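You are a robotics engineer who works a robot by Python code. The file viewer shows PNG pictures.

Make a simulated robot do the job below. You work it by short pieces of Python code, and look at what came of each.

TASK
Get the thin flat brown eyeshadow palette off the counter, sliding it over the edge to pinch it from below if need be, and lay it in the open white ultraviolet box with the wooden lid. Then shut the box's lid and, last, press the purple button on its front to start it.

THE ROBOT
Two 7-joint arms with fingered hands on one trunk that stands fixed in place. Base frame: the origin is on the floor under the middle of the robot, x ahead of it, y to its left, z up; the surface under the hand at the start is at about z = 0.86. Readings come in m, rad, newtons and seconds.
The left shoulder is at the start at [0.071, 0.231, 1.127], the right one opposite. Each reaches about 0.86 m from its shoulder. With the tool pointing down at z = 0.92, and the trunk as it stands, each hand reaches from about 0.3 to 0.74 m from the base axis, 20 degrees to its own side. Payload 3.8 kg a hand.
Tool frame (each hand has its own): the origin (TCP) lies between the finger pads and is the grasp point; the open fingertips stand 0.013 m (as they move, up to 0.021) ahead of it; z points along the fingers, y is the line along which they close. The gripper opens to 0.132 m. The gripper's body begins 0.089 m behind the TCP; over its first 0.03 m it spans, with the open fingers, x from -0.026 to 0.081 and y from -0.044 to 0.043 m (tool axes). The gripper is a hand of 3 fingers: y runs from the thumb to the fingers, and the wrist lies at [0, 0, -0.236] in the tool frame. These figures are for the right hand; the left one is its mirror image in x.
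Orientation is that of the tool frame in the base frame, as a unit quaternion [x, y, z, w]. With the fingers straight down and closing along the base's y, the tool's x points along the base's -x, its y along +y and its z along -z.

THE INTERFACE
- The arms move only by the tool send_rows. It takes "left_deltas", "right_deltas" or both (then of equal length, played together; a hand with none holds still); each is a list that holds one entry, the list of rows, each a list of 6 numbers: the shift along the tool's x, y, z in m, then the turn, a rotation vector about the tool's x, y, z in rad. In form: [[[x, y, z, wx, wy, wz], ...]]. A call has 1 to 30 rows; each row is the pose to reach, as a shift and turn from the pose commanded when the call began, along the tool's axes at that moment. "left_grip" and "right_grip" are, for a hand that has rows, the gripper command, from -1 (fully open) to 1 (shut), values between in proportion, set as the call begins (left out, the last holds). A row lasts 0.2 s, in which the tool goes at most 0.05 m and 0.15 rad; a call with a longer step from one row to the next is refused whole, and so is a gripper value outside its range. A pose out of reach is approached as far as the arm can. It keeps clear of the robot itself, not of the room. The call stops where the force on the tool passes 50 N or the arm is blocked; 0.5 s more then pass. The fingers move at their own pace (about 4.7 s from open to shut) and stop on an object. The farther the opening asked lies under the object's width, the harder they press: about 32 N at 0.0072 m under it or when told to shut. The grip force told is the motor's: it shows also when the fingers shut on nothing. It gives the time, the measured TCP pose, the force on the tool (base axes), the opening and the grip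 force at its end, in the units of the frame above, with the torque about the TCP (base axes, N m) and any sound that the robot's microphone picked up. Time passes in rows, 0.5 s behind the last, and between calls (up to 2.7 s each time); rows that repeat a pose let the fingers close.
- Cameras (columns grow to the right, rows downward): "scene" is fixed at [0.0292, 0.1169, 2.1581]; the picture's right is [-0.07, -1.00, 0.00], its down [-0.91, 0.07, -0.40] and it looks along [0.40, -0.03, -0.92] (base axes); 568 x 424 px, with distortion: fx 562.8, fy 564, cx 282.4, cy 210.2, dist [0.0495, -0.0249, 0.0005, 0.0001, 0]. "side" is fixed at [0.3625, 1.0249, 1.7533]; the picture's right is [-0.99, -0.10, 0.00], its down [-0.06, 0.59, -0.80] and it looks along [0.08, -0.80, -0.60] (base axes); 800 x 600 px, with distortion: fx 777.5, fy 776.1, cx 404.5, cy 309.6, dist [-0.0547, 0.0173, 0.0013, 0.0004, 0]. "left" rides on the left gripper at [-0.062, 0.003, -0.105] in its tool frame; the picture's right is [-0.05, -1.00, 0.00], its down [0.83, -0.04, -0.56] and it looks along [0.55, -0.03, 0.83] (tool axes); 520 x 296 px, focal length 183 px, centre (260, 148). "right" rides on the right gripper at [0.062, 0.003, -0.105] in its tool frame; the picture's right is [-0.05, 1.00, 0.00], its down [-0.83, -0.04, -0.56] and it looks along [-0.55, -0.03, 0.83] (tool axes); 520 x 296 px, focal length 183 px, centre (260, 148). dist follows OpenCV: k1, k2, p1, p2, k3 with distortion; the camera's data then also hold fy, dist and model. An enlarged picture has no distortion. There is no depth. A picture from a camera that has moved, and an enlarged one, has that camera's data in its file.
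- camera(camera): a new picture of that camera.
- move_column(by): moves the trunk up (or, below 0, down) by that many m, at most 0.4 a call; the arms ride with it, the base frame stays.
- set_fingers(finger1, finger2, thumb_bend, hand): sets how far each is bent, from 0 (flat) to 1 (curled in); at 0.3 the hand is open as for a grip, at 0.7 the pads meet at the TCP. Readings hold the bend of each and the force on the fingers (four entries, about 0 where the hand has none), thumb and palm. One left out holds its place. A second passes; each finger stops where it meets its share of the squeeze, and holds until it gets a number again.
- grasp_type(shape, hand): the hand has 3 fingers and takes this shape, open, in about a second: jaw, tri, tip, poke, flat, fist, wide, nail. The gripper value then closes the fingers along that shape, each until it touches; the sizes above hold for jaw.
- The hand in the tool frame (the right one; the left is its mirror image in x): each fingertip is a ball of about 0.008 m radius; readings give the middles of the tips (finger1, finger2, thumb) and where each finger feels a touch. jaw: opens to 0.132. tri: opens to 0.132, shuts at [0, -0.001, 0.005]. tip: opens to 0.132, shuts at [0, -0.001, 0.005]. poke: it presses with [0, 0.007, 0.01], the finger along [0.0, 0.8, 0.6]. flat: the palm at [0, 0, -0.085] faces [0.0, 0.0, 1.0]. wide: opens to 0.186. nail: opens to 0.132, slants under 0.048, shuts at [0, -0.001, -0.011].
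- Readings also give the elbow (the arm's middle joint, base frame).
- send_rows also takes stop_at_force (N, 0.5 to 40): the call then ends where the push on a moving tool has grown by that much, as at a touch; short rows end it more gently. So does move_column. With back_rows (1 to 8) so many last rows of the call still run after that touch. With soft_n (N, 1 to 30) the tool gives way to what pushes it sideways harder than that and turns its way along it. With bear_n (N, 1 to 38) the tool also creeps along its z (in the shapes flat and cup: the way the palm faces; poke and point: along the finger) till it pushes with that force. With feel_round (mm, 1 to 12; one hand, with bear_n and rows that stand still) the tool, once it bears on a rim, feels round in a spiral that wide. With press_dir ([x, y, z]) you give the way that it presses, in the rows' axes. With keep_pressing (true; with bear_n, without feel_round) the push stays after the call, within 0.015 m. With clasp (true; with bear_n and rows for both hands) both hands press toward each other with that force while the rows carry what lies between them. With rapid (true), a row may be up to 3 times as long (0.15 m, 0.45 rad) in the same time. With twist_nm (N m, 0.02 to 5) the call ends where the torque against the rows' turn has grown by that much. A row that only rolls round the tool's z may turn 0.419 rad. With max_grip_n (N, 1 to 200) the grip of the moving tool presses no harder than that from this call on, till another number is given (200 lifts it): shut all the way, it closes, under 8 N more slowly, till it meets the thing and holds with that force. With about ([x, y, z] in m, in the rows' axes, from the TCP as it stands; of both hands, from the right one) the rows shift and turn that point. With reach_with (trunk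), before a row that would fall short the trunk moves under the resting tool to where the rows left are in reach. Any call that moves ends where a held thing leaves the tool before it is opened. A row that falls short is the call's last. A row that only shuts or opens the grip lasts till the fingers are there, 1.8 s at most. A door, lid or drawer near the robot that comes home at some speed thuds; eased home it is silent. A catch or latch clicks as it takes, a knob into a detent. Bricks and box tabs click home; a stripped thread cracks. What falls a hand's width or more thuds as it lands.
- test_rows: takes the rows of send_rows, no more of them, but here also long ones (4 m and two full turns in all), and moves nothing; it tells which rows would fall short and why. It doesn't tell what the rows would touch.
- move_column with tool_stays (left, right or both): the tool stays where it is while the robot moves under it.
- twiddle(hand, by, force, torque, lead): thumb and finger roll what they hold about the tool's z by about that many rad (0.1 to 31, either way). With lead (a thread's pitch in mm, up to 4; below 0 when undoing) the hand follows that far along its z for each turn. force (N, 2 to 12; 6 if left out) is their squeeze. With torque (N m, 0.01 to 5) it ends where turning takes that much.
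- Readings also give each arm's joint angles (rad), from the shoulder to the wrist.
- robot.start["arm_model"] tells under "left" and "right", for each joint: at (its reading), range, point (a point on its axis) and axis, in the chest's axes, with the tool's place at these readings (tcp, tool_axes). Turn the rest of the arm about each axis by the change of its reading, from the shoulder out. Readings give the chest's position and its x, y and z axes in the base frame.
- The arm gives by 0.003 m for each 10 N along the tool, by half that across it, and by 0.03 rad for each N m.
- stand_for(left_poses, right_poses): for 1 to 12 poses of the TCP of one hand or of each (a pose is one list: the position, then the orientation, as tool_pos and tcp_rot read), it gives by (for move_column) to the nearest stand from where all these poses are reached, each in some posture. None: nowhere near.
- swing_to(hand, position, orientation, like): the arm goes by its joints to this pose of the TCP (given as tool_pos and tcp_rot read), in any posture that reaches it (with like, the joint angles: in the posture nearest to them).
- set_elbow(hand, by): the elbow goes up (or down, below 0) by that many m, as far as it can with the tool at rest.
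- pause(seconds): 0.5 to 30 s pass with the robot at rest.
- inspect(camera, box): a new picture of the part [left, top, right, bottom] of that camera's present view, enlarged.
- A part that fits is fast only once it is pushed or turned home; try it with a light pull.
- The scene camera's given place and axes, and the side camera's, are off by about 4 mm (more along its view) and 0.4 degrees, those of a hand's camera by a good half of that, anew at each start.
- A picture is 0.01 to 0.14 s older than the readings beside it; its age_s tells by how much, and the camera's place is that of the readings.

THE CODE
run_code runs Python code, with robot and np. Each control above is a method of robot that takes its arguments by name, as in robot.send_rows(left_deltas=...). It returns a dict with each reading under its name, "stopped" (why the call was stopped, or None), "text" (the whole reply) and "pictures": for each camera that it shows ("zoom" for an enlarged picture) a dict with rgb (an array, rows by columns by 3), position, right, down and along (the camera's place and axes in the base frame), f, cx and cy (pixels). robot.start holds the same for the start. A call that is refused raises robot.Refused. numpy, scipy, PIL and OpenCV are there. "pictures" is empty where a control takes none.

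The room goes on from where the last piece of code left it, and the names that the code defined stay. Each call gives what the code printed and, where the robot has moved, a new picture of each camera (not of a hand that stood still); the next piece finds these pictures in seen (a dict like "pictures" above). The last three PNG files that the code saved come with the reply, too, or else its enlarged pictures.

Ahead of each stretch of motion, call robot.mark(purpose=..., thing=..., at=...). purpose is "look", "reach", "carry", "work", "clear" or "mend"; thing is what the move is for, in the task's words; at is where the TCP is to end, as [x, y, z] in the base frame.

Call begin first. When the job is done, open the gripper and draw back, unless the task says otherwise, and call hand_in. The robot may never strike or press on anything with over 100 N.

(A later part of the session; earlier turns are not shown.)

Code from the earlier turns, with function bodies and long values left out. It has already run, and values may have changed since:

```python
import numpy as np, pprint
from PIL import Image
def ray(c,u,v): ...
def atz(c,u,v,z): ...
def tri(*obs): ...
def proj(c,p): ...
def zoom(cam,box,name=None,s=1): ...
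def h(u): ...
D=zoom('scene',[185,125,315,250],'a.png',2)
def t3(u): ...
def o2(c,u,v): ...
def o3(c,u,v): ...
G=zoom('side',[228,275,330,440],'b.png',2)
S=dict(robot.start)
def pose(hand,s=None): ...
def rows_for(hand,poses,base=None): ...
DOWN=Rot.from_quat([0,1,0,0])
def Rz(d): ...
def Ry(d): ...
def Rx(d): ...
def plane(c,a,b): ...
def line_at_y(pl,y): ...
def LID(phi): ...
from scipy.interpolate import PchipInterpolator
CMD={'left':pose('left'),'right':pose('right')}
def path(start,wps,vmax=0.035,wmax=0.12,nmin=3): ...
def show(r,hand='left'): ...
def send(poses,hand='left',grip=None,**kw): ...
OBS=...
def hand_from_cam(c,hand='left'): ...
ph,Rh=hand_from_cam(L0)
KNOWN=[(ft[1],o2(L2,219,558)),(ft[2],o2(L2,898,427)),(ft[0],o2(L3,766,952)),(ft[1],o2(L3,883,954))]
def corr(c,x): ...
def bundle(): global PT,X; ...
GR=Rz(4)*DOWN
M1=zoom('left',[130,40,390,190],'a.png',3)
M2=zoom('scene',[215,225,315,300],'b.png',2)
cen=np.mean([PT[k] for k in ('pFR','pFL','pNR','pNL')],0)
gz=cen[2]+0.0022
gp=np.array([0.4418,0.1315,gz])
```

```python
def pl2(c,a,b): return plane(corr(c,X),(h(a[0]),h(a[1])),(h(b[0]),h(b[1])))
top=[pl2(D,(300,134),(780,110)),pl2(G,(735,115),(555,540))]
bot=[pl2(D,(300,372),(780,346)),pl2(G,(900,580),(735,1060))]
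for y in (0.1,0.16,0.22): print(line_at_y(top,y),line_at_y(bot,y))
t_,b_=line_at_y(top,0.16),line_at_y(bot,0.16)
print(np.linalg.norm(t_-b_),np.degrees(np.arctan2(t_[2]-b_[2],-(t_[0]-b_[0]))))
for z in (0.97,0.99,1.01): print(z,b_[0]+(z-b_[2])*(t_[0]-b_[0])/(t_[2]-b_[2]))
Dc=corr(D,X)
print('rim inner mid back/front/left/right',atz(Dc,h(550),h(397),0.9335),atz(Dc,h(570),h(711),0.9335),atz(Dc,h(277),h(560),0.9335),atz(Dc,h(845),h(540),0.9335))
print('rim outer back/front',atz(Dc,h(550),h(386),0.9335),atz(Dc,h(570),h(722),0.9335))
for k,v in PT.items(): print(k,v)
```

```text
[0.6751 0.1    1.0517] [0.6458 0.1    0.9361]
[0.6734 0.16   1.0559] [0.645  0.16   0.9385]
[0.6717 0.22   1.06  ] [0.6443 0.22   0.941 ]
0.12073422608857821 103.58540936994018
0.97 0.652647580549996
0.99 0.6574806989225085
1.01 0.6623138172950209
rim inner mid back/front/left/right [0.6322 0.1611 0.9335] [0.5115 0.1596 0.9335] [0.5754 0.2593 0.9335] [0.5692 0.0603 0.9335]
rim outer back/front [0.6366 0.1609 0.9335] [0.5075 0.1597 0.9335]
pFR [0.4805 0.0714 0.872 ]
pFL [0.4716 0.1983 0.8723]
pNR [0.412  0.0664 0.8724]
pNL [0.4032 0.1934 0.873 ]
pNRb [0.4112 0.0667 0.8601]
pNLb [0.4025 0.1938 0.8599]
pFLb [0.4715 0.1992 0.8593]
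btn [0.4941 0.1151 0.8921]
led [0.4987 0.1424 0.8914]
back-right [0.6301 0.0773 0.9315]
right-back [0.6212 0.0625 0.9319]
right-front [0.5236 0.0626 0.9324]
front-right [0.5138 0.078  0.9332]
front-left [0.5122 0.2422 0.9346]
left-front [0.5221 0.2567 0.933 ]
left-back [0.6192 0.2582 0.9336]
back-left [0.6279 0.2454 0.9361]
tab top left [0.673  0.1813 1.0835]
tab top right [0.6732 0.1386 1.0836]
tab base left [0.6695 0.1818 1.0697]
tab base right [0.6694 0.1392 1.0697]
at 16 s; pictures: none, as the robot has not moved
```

```python
ps=path(CMD['left'],[([0.448,0.136,0.952],Rz(3)*DOWN),([0.475,0.145,0.976],Rz(2)*DOWN),([0.535,0.158,0.976],DOWN),([0.559,0.160,0.957],DOWN),([0.560,0.160,0.915],DOWN)],vmax=0.018)
print(len(ps))
print(robot.test_rows(left_deltas=rows_for('left',ps,CMD['left']))['text'])
r=send(ps)
```

```text
15
every row is in reach
left fingertips at the last pose, as now bent (base frame): [[0.572, 0.229, 0.91], [0.548, 0.229, 0.91], [0.56, 0.089, 0.911]]
stopped: None
t: 19.9
left_tool_pos: [0.5607, 0.1607, 0.9144]
left_tcp_rot: [0.002, 1.0, 0.001, 0.0]
left_force: [-0.1, -0.6, 0.1]
left_moment: [0.0, -0.01, -0.03]
left_width: 0.1233
left_grip_force: 14.2
left_shape: wide
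left_bend: [0.33, 0.33, 0.32]
left_finger forces: [7.3, 7.0, 0.0, 0.0, 14.6, 0.1]
left_fingertips: [[-0.0124, 0.0679, 0.0052], [0.0124, 0.0676, 0.0048], [-0.0004, -0.0718, 0.0045]]
left_touch: [[-0.0114, 0.0632, 0.0041], [0.0111, 0.0634, 0.004], [-0.0006, -0.0647, 0.0013]]
left_joint angles: [2.154, 1.021, -1.682, 1.531, -1.264, 1.37, -0.668]
left_elbow: [0.3566, 0.3725, 1.2]
left joints allow a turn about the tool's z of: [2.269, -4.014]
trunk travel left (down, up): [-0.401, 0.081]
chest position: [0.0334, 0.0008, 1.102]
chest axes: [[0.9159, 0.0, -0.4014], [0.0, 1.0, -0.0001], [0.4014, 0.0001, 0.9159]]
at 20 s; pictures: scene, left, side
```

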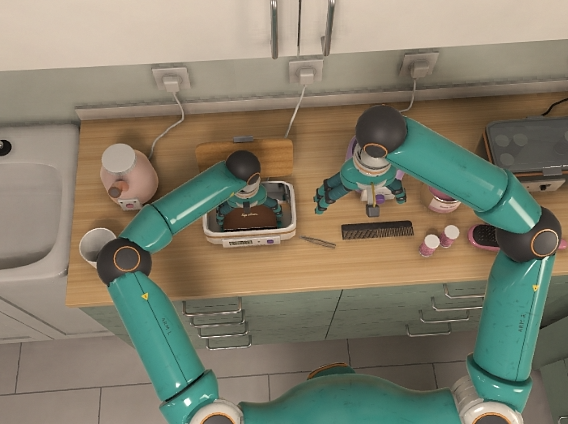

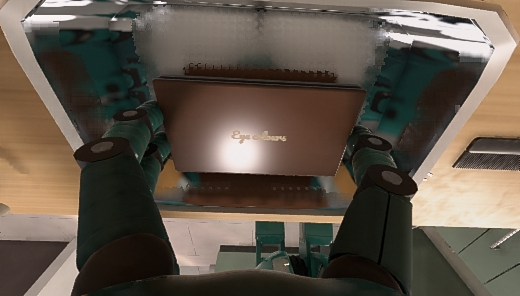

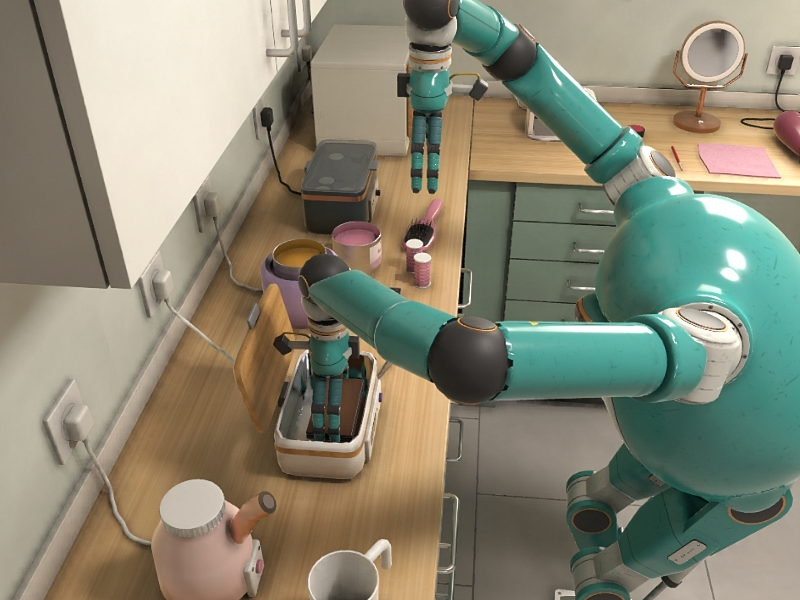

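```python
Q0=robot.camera(camera='left')['pictures']['left'];Q0['name']='left'
Image.fromarray(Q0['rgb']).resize((1560,888),Image.LANCZOS).save('a.png')
r=send([(np.array([0.560,0.160,z]),DOWN) for z in np.arange(0.911,0.8765,-0.0035)],stop_at_force=2.5)
N1=zoom('side',[225,280,405,480],'c.png',1)
```

```text
stopped: stopped in row 7 (left hand): the force on the tool changed by as much as was asked; the commanded pose now lies on the row's line, as far along as the tool got
t: 21.8
left_tool_pos: [0.56, 0.1611, 0.8984]
left_tcp_rot: [0.002, 1.0, 0.0, 0.0]
left_force: [0.7, -0.7, 0.0]
left_moment: [-0.04, 0.04, 0.02]
left_width: 0.123
left_grip_force: 13.5
left_shape: wide
left_bend: [0.34, 0.34, 0.32]
left_finger forces: [7.0, 7.3, 0.0, 0.1, 14.0, 0.0]
left_fingertips: [[-0.0124, 0.0679, 0.0052], [0.0124, 0.0676, 0.0048], [-0.0004, -0.0718, 0.0045]]
left_touch: [[-0.0122, 0.0623, 0.0047], [0.0119, 0.0631, 0.0044], [0.0, -0.0653, 0.0008]]
left_joint angles: [2.124, 1.019, -1.686, 1.541, -1.285, 1.342, -0.66]
left_elbow: [0.3587, 0.3753, 1.1932]
left joints allow a turn about the tool's z of: [2.269, -4.014]
trunk travel left (down, up): [-0.401, 0.08]
chest position: [0.0332, 0.0008, 1.102]
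chest axes: [[0.9159, 0.0, -0.4013], [0.0, 1.0, -0.0001], [0.4013, 0.0, 0.9159]]
stopped in row 7 (left hand): the force on the tool changed by as much as was asked; the commanded pose now lies on the row's line, as far along as the tool got
at 22 s; pictures: scene, left, side, a.png, c.png
```

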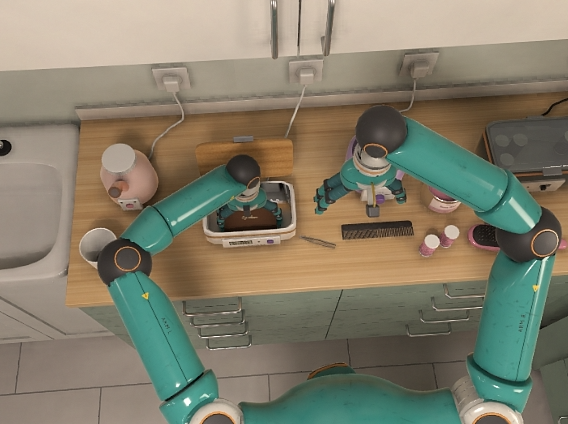

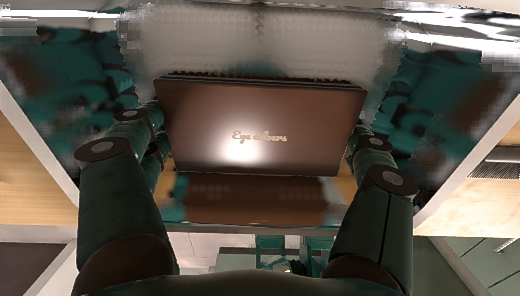

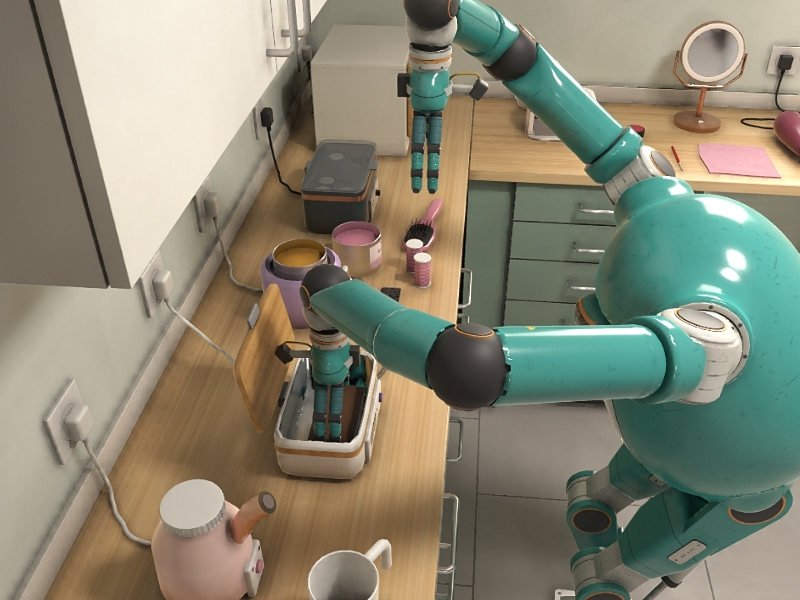

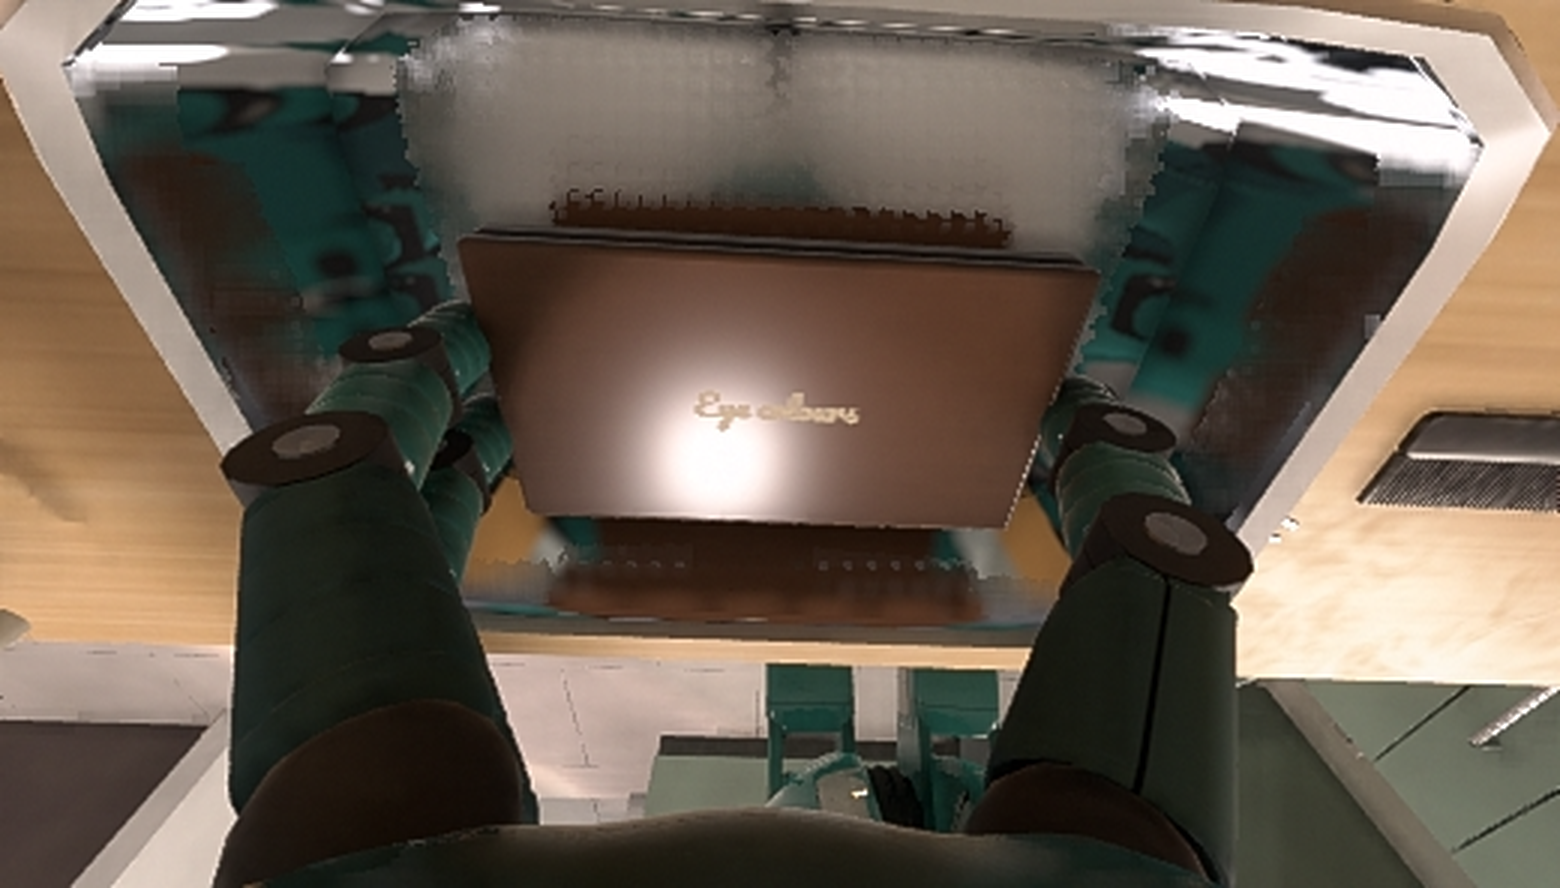

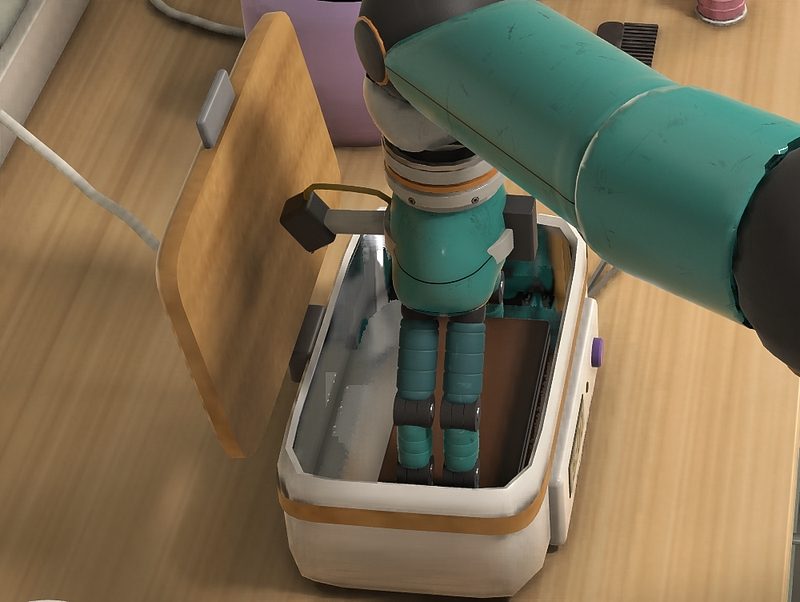

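```python
HG=np.array([0.6435,0.160,0.935])
def er(t): t=np.radians(t);return np.array([-np.cos(t),0,np.sin(t)])
def en(t): t=np.radians(t);return np.array([np.sin(t),0,np.cos(t)])
def cage(t,r,n,phi,zt=0.0095):
    R=LID(phi);return (HG+r*er(t)+n*en(t)-R.apply([0,0,zt]),R)
for k in ('tab top left','tab base left'): print(k,(PT[k]-HG)@er(100),(PT[k]-HG)@en(100))
hov=cage(100,0.176,0.0045,15);print(hov[0])
p0=np.array([0.560,0.160,0.8984]);CMD['left']=(p0,DOWN)
up=[(p0,DOWN)]*3+[(p0+[0,0,z],DOWN) for z in (0.001,0.005,0.014,0.028)]
ps=path(up[-1],[([0.558,0.160,0.968],Rz(-3)*DOWN),([0.575,0.160,1.070],Ry(-7)*Rz(-58)*DOWN),([0.620,0.160,1.115],Ry(-12)*Rz(-85)*DOWN),hov],vmax=0.025,wmax=0.12)
print(len(ps))
t=robot.test_rows(left_deltas=rows_for('left',up+ps,CMD['left']))['text'];print(t)
assert t.startswith('every row')
robot.mark(purpose='clear',thing='brown eyeshadow palette',at=[float(v) for v in up[-1][0]])
r=send(up,grip=1-2*0.138/0.186)
```

```text
tab top left 0.15139162324167332 0.0033106518901681293
tab base left 0.13718102548479819 0.0022180678663419454
[0.676  0.16   1.1167]
18
every row is in reach
left fingertips at the last pose, as now bent (base frame): [[0.743, 0.149, 1.129], [0.743, 0.173, 1.129], [0.608, 0.161, 1.093]]
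stopped: None
t: 24.8
left_tool_pos: [0.5595, 0.1606, 0.9268]
left_tcp_rot: [0.002, 1.0, 0.001, 0.0]
left_force: [0.5, 0.0, 0.1]
left_moment: [-0.01, -0.02, -0.01]
left_width: 0.1338
left_grip_force: 0.0
left_shape: wide
left_bend: [0.27, 0.27, 0.29]
left_finger forces: [0.0, 0.0, 0.1, 0.0, 0.0, 0.1]
left_fingertips: [[-0.0114, 0.0772, 0.0035], [0.0115, 0.0765, 0.0044], [-0.0002, -0.0776, 0.0028]]
left_joint angles: [2.162, 1.028, -1.663, 1.531, -1.26, 1.396, -0.667]
left_elbow: [0.3555, 0.3744, 1.2082]
left joints allow a turn about the tool's z of: [2.269, -4.014]
trunk travel left (down, up): [-0.401, 0.08]
chest position: [0.0332, 0.0007, 1.102]
chest axes: [[0.916, 0.0, -0.4013], [0.0, 1.0, 0.0], [0.4013, 0.0, 0.916]]
at 25 s; pictures: scene, left, side
```

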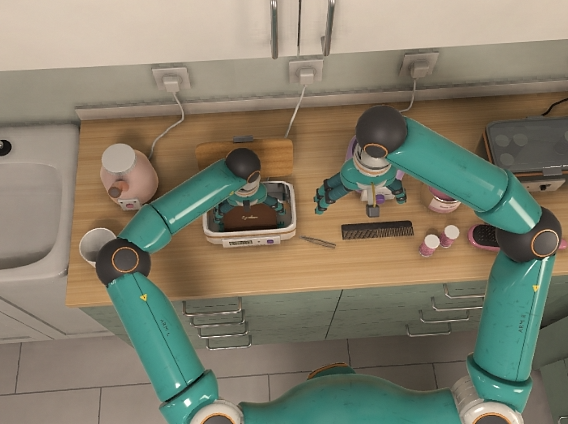

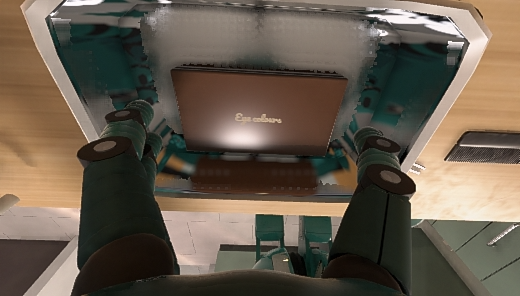

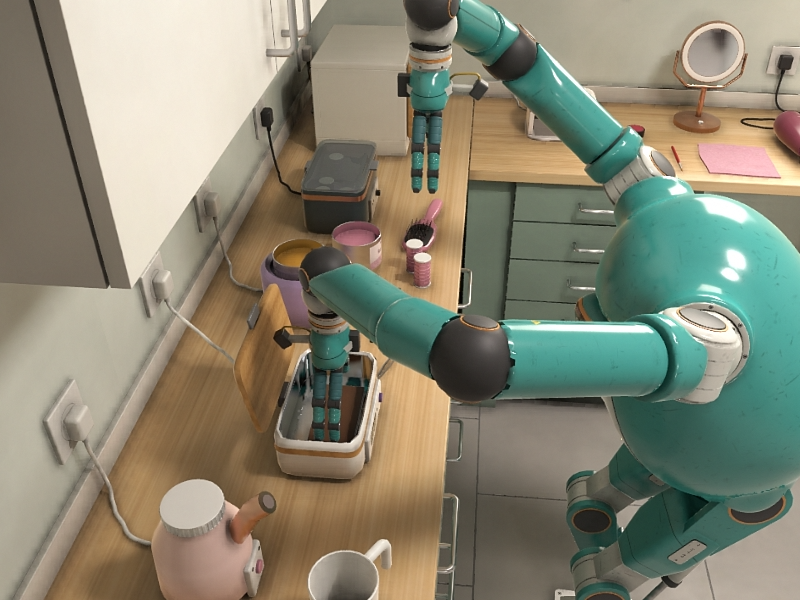

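```python
robot.mark(purpose='reach',thing="the box's wooden lid",at=[float(v) for v in cage(100,0.128,0.0045,15)[0]])
r=send(ps,grip=1-2*0.026/0.186)
U0=robot.camera(camera='left')['pictures']['left'];U0['name']='left'
U1=zoom('left',[170,70,350,190],'a.png',3);U1['name']='left'
U2=zoom('side',[200,230,330,350],'b.png',1);U2['name']='side'
print(hand_from_cam(U1)[0],CMD['left'][0])
```

```text
stopped: None
t: 28.8
left_tool_pos: [0.6766, 0.1615, 1.1161]
left_tcp_rot: [0.702, 0.701, 0.091, 0.09]
left_force: [0.0, 0.0, 0.6]
left_moment: [-0.01, -0.04, 0.01]
left_width: 0.0269
left_grip_force: 0.0
left_shape: wide
left_bend: [0.62, 0.62, 0.62]
left_finger forces: [0.1, 0.0, 0.0, 0.0, 0.0, 0.0]
left_fingertips: [[-0.0118, 0.0212, 0.0054], [0.0121, 0.0208, 0.0045], [0.0006, -0.0222, 0.0039]]
left_joint angles: [2.335, 0.81, -1.442, 0.869, -1.41, 1.651, -2.567]
left_elbow: [0.3652, 0.2973, 1.2464]
left joints allow a turn about the tool's z of: [0.349, -5.585]
trunk travel left (down, up): [-0.401, 0.08]
chest position: [0.0335, -0.0011, 1.1018]
chest axes: [[0.9154, 0.0001, -0.4025], [0.0, 1.0, 0.0002], [0.4025, -0.0002, 0.9154]]
[0.6763 0.1598 1.1151] [0.676  0.16   1.1167]
at 29 s; pictures: scene, left, side, a.png, b.png
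```

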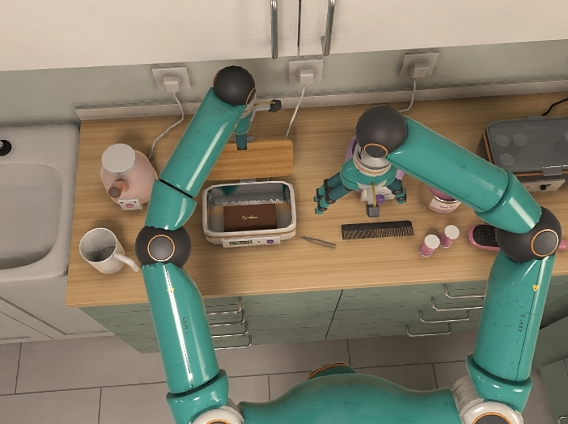

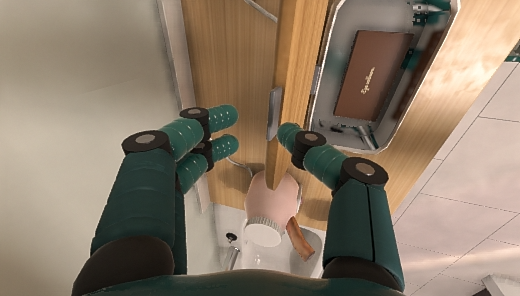

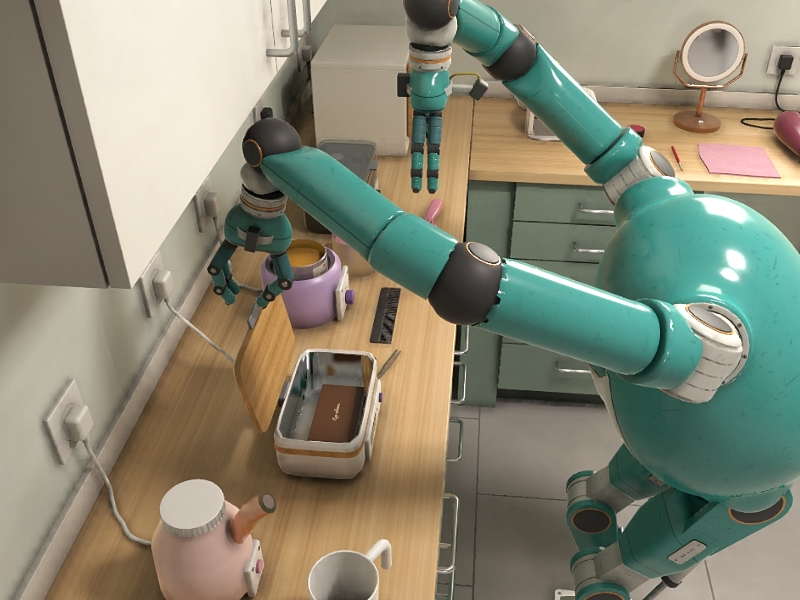

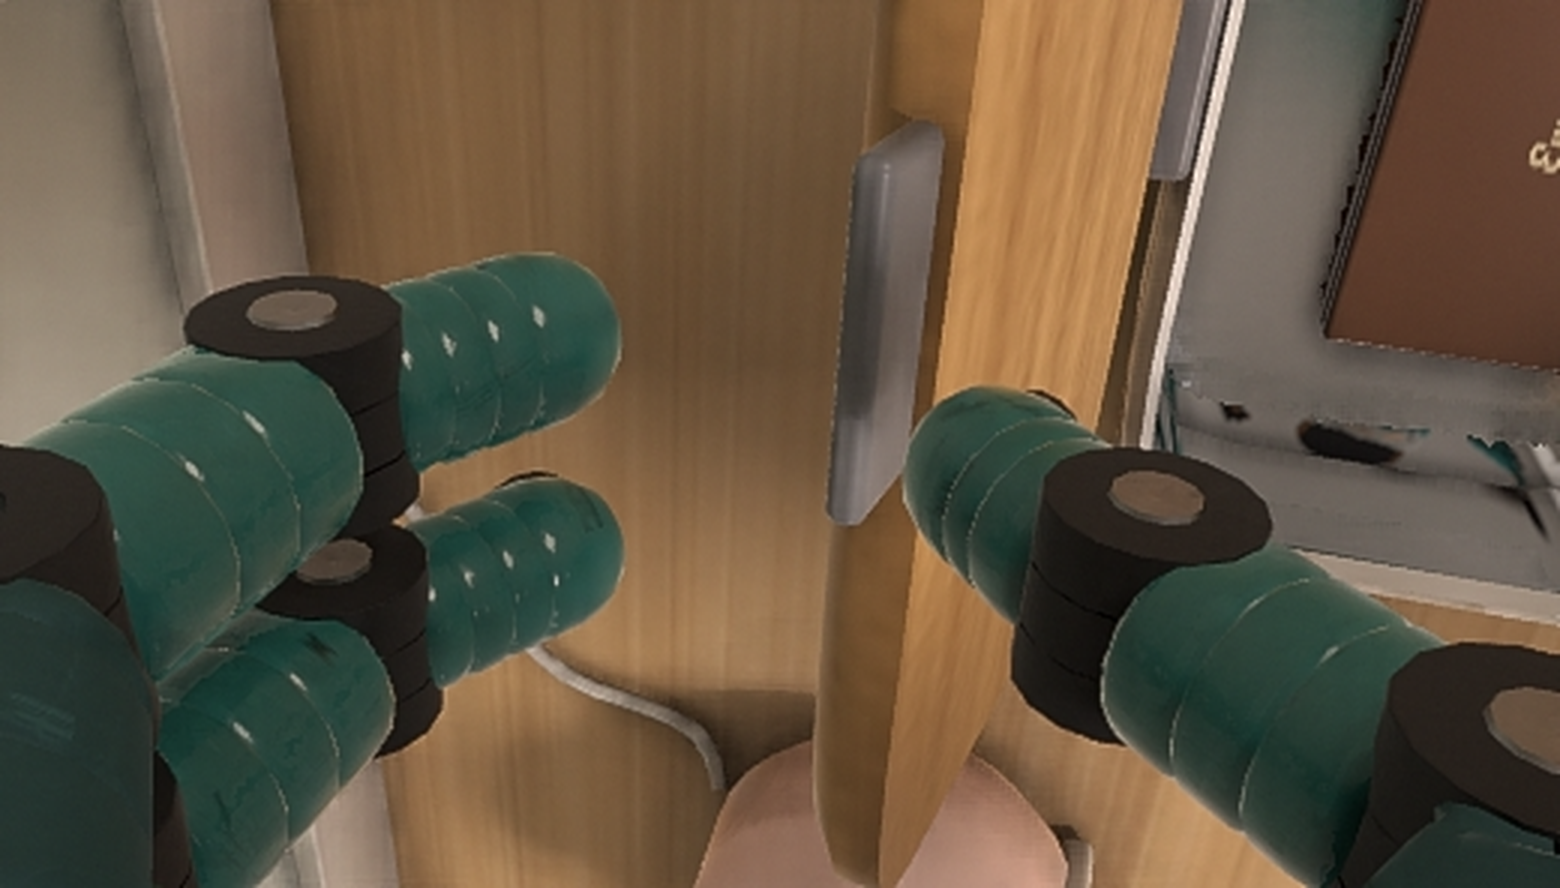

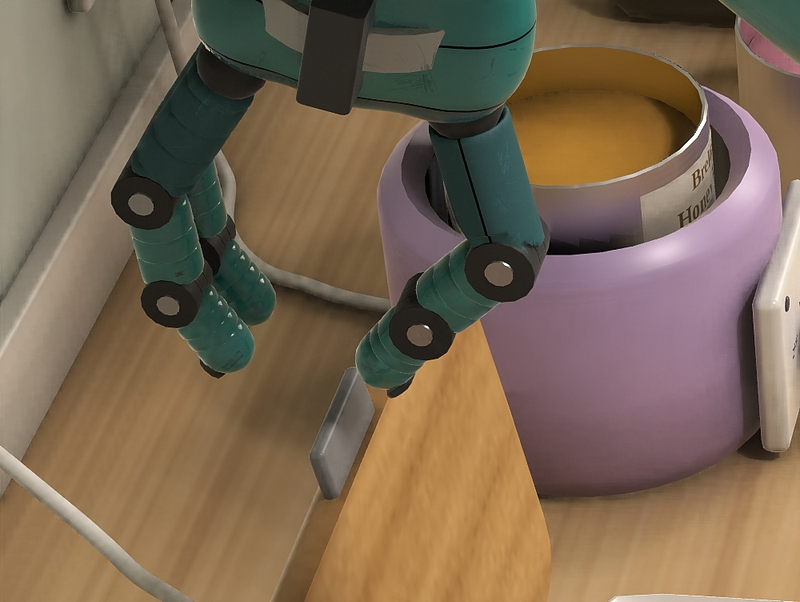

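```python
OBS['tab top right']+= [o3(U1,886,158),(U2,359,369)]
OBS['tab top left']+= [o3(U1,860,522),(U2,320,458)]
OBS['tab base right']+= [o3(U1,943,125),(U2,375,409)]
OBS['left-back'].append(o3(Q0,65,65));OBS['right-back'].append(o3(Q0,1483,145));OBS['back-right'].append(o3(Q0,1422,57))
ph,Rh=hand_from_cam(U1);ft=[ph+Rh.apply(t) for t in S['left_fingertips']]
KNOWN+=[(ft[0],o3(U1,535,340)),(ft[1],o3(U1,546,555)),(ft[2],o3(U1,988,472)),(ft[0],(U2,250,299)),(ft[1],(U2,229,347)),(ft[2],(U2,382,361))]
bundle()
for k,v in PT.items():
    if k[0]!='p': print(k,v)
Uc=corr(U1,X)
def on_r(c,u,v,r):
    o,d=ray(c,u,v);s=(r-(o-HG)@er(100))/(d@er(100));q=o+s*d;return q,(q-HG)@en(100)
print('underside edge',on_r(Uc,t3(955),t3(230),0.1375),on_r(Uc,t3(913),t3(580),0.137))
print('top edge',on_r(Uc,t3(866),t3(130),0.134),on_r(Uc,t3(828),t3(580),0.134))
print('bottom edge',on_r(Uc,t3(1150),t3(160),0.007))
for k in ('tab top left','tab base left','tab top right','tab base right'): print(k,(PT[k]-HG)@er(100),(PT[k]-HG)@en(100))
```

```text
rms 0.6861854795715298
[[-0.0001  0.0025  0.0022 -0.001  -0.0009  0.0019]
 [-0.0018  0.0001 -0.003  -0.0003 -0.0005  0.0017]
 [ 0.0003 -0.0013 -0.0057  0.0022 -0.0011 -0.0001]
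 [ 0.0019  0.0016 -0.0034 -0.0038  0.0004 -0.0002]]
btn [0.4934 0.1146 0.893 ]
led [0.498  0.1418 0.8924]
back-right [0.6294 0.0761 0.9332]
right-back [0.6201 0.0613 0.934 ]
right-front [0.5227 0.0618 0.9336]
front-right [0.513  0.0772 0.9344]
front-left [0.5118 0.2417 0.9355]
left-front [0.5218 0.2563 0.9339]
left-back [0.6197 0.2567 0.9331]
back-left [0.6279 0.2443 0.937 ]
tab top left [0.6722 0.18   1.0848]
tab top right [0.6725 0.1371 1.0848]
tab base left [0.6691 0.1804 1.071 ]
tab base right [0.669  0.1373 1.0705]
underside edge (array([0.6665, 0.1484, 1.0706]), np.float64(-0.000901736634619693)) (array([0.6662, 0.1966, 1.0701]), np.float64(-0.0011112997162343828))
top edge (array([0.6787, 0.1402, 1.0649]), np.float64(0.0121427934832105)) (array([0.6786, 0.2027, 1.0649]), np.float64(0.012034463382887413))
bottom edge (array([0.644 , 0.1737, 0.942 ]), np.float64(-0.0007318791630242393))
tab top left 0.15252483472797532 0.0022962521255061367
tab base left 0.1383660144552983 0.0015775568499894312
tab top right 0.15256940160646443 0.00254382412220327
tab base right 0.13788016748424334 0.0015992841668016895
at 29 s; pictures: none, as the robot has not moved
```

```python
HG=np.array([0.6428,0.159,0.9355])
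TH=np.array([0,-0.0222,0.004])
rt=PchipInterpolator([-10,0,8,12,20,30,60,97],[0.151,0.151,0.1505,0.149,0.143,0.136,0.126,0.119])
def phi_of(t): return np.interp(t,[0,97],[47,15])
def arc(t,dr=0):
    R=LID(phi_of(t));return (HG+(float(rt(t))+dr)*er(t)-0.008*en(t)-R.apply(TH),R)
a0=arc(97);print(a0[0],CMD['left'][0])
ins=path(CMD['left'],[(a0[0]+0.03*er(100),a0[1]),a0],vmax=0.014)
part1=ins+[arc(t) for t in (95,92,88,84,80,75,70,65)]
part2=[arc(t) for t in (61,55,49,43,37,31,25,20,15,11,8,6)]
part3=[arc(t) for t in (4.5,3,1.5,0)]+[(arc(0)[0]-[0,0,z],arc(0)[1]) for z in (0.003,0.006,0.009)]
btnp=[([0.475,0.15,0.96],LID(36)),([0.465,0.115,0.897],LID(35)),([0.485,0.115,0.897],LID(35))]
t=robot.test_rows(left_deltas=rows_for('left',part1[::2]+part2+part3+btnp,CMD['left']))['text'];print(t)
assert t.startswith('every row')
robot.mark(purpose='work',thing="the box's wooden lid",at=[float(v) for v in arc(0)[0]])
r=send(part1)
U2=zoom('side',[215,250,415,480],'b.png',1)
```

```text
[0.6698 0.159  1.0642] [0.676  0.16   1.1167]
every row is in reach
left fingertips at the last pose, as now bent (base frame): [[0.505, 0.104, 0.904], [0.505, 0.128, 0.904], [0.47, 0.116, 0.88]]
stopped: None
t: 32.0
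left_tool_pos: [0.6012, 0.1582, 1.0574]
left_tcp_rot: [0.689, 0.69, 0.157, 0.156]
left_force: [-0.3, -0.4, 0.8]
left_moment: [-0.02, -0.02, -0.03]
left_width: 0.0267
left_grip_force: 0.0
left_shape: wide
left_bend: [0.62, 0.62, 0.62]
left_finger forces: [0.0, 0.3, 0.0, 0.0, 0.1, 0.1]
left_fingertips: [[-0.0118, 0.0212, 0.0054], [0.0111, 0.0201, 0.0042], [0.0006, -0.0222, 0.0039]]
left_touch: [-, [0.0114, 0.0142, 0.0049], -]
left_joint angles: [2.281, 1.15, -1.478, 1.7, -1.559, 1.407, -2.077]
left_elbow: [0.3264, 0.4004, 1.2383]
left joints allow a turn about the tool's z of: [0.873, -5.061]
trunk travel left (down, up): [-0.401, 0.08]
chest position: [0.0334, -0.001, 1.1018]
chest axes: [[0.9154, 0.0, -0.4025], [0.0, 1.0, 0.0001], [0.4025, -0.0001, 0.9154]]
at 32 s; pictures: scene, left, side, b.png
```

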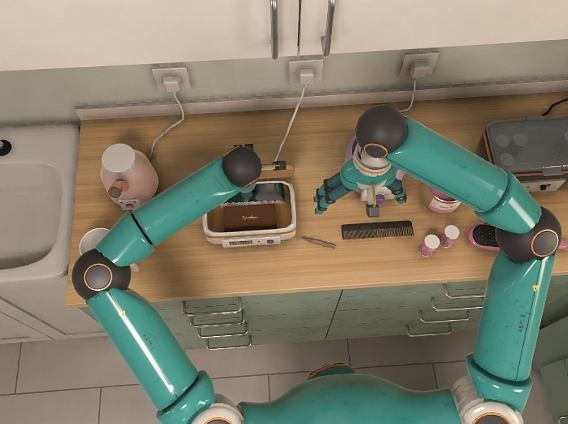

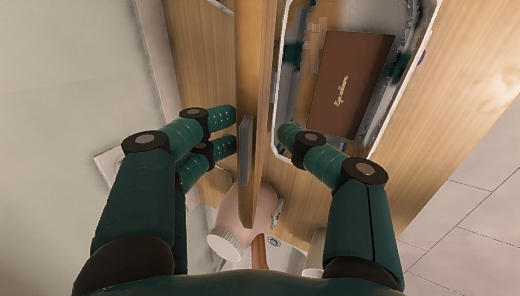

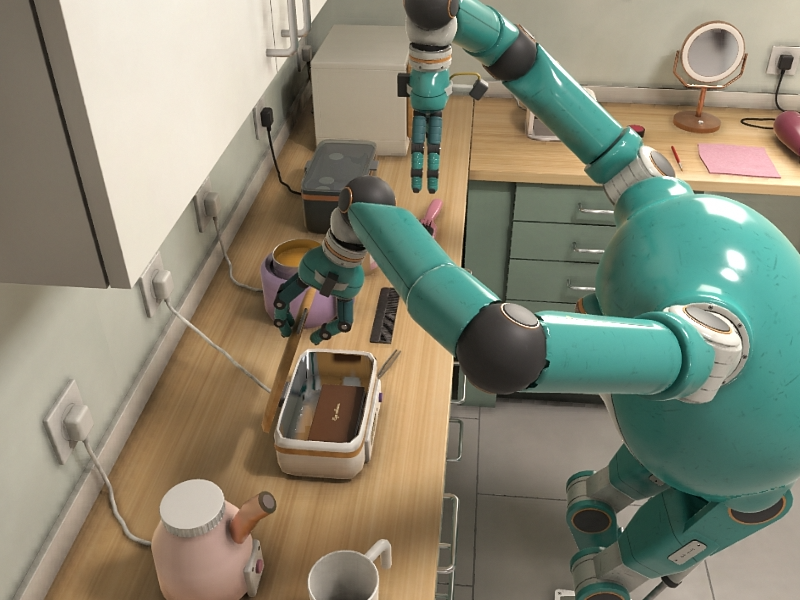

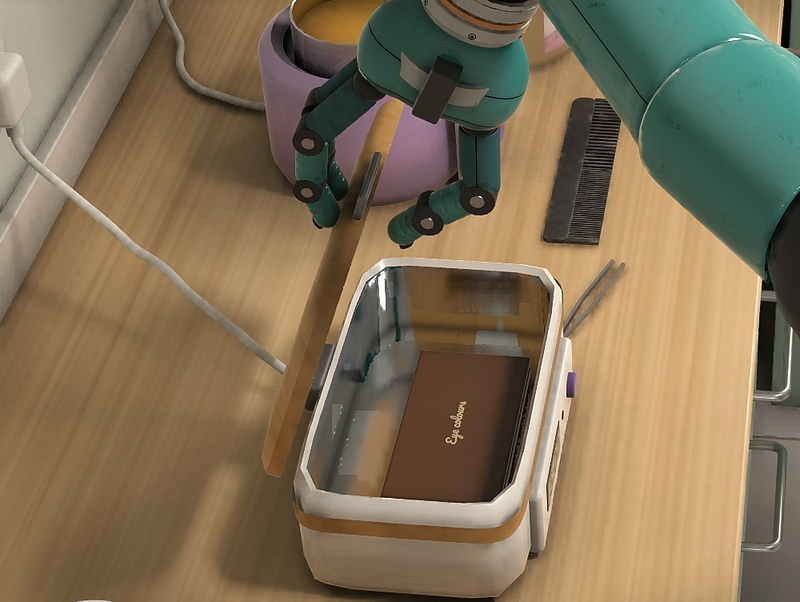

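```python
r=send(part2)
U1=zoom('left',[150,60,370,200],'a.png',2)
U2=zoom('side',[265,300,445,490],'b.png',1)
```

```text
stopped: None
t: 34.8
left_tool_pos: [0.5039, 0.159, 0.9612]
left_tcp_rot: [0.652, 0.655, 0.27, 0.269]
left_force: [-0.5, -0.5, 0.4]
left_moment: [0.0, 0.0, 0.03]
left_width: 0.0266
left_grip_force: 0.1
left_shape: wide
left_bend: [0.62, 0.62, 0.62]
left_finger forces: [0.0, 0.1, 0.0, 0.0, 0.2, 0.0]
left_fingertips: [[-0.0118, 0.0212, 0.0054], [0.0122, 0.0209, 0.0057], [-0.0002, -0.0226, 0.0044]]
left_joint angles: [2.136, 1.295, -1.611, 2.438, -2.236, 1.368, -1.377]
left_elbow: [0.3073, 0.4455, 1.2036]
left joints allow a turn about the tool's z of: [2.094, -4.887]
trunk travel left (down, up): [-0.401, 0.08]
chest position: [0.0334, -0.0009, 1.1015]
chest axes: [[0.9152, 0.0, -0.4029], [0.0, 1.0, 0.0], [0.4029, 0.0, 0.9152]]
at 35 s; pictures: scene, left, side, a.png, b.png
```

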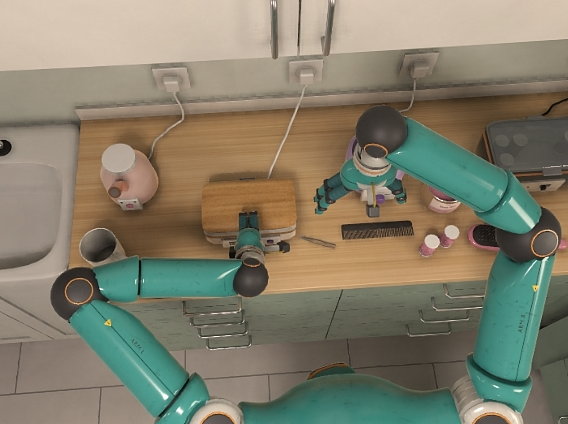

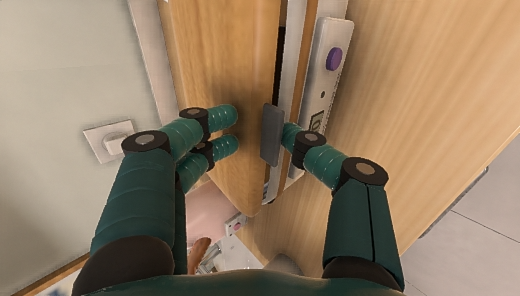

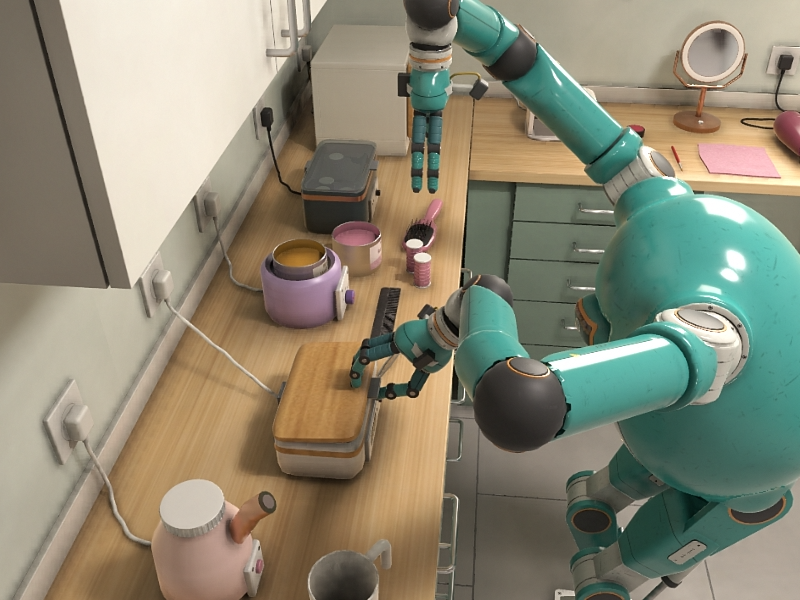

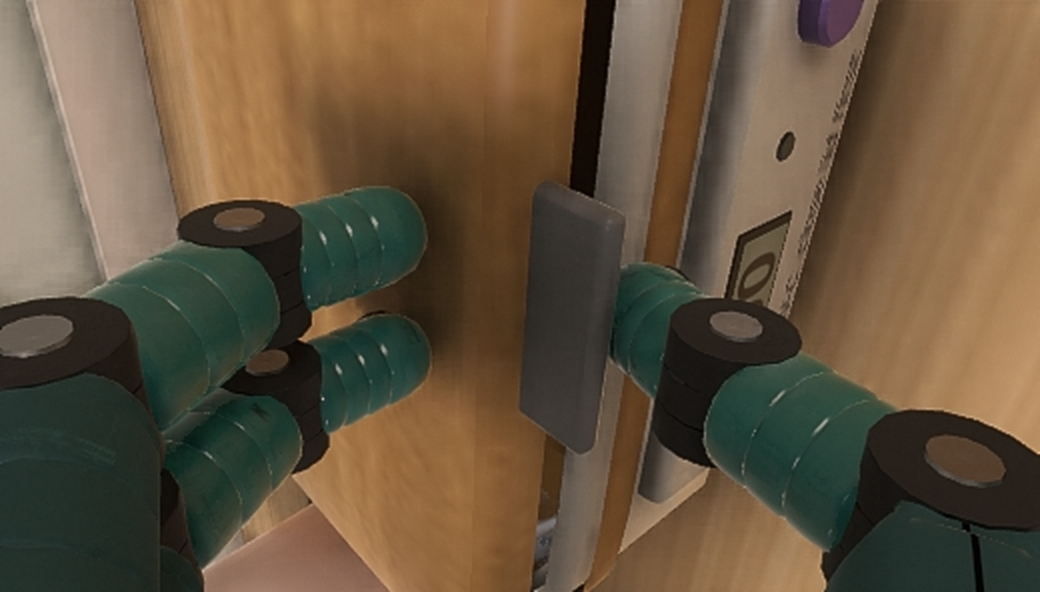

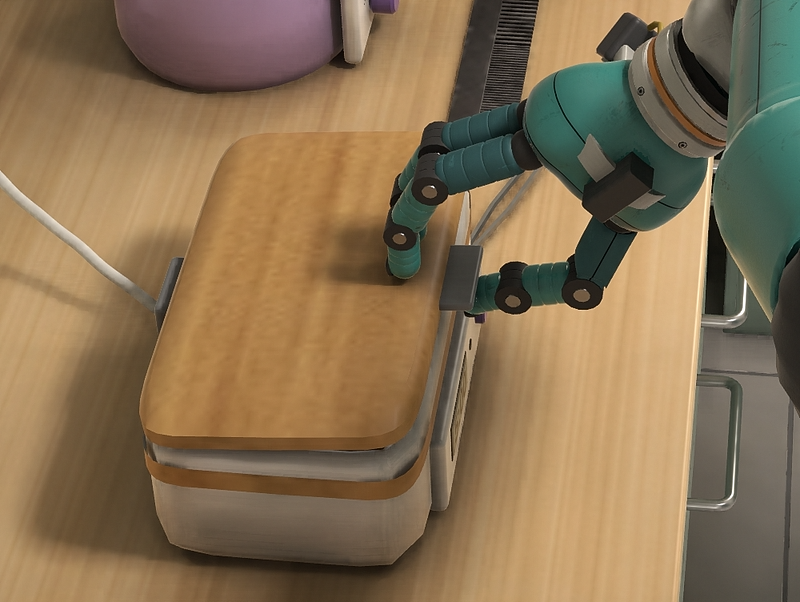

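```python
V0=zoom('left',[290,30,380,110],'c.png',2);V0['name']='left'
part3=[arc(t) for t in (4.5,3,1.5,0)]+[(arc(0)[0]-[z/3,0,z],arc(0)[1]) for z in (0.003,0.006,0.008,0.010)]
r=send(part3,stop_at_force=3.5)
U1=zoom('left',[150,60,370,200],'a.png',2)
U2=zoom('side',[265,300,445,490],'b.png',1)
```

```text
stopped: stopped in row 6 (left hand): the force on the tool changed by as much as was asked; the commanded pose now lies on the row's line, as far along as the tool got
t: 36.6
left_tool_pos: [0.5037, 0.1601, 0.9472]
left_tcp_rot: [0.648, 0.649, 0.282, 0.283]
left_force: [0.4, -0.4, 0.8]
left_moment: [0.01, -0.02, -0.02]
left_width: 0.0268
left_grip_force: 0.1
left_shape: wide
left_bend: [0.62, 0.62, 0.62]
left_finger forces: [0.4, 0.8, 0.0, 0.0, 0.1, 0.1]
left_fingertips: [[-0.0109, 0.0214, 0.006], [0.0117, 0.0209, 0.0046], [-0.0002, -0.0226, 0.0044]]
left_touch: [[-0.0113, 0.0162, 0.0113], [0.0136, 0.0171, 0.0103], -]
left_joint angles: [2.08, 1.281, -1.632, 2.47, -2.356, 1.389, -1.319]
left_elbow: [0.312, 0.4466, 1.1938]
left joints allow a turn about the tool's z of: [2.269, -5.061]
trunk travel left (down, up): [-0.401, 0.081]
chest position: [0.0333, -0.001, 1.1015]
chest axes: [[0.9153, 0.0, -0.4028], [0.0, 1.0, 0.0001], [0.4028, -0.0001, 0.9153]]
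heard: click
stopped in row 6 (left hand): the force on the tool changed by as much as was asked; the commanded pose now lies on the row's line, as far along as the tool got
at 37 s; pictures: scene, left, side, c.png, a.png, b.png
```

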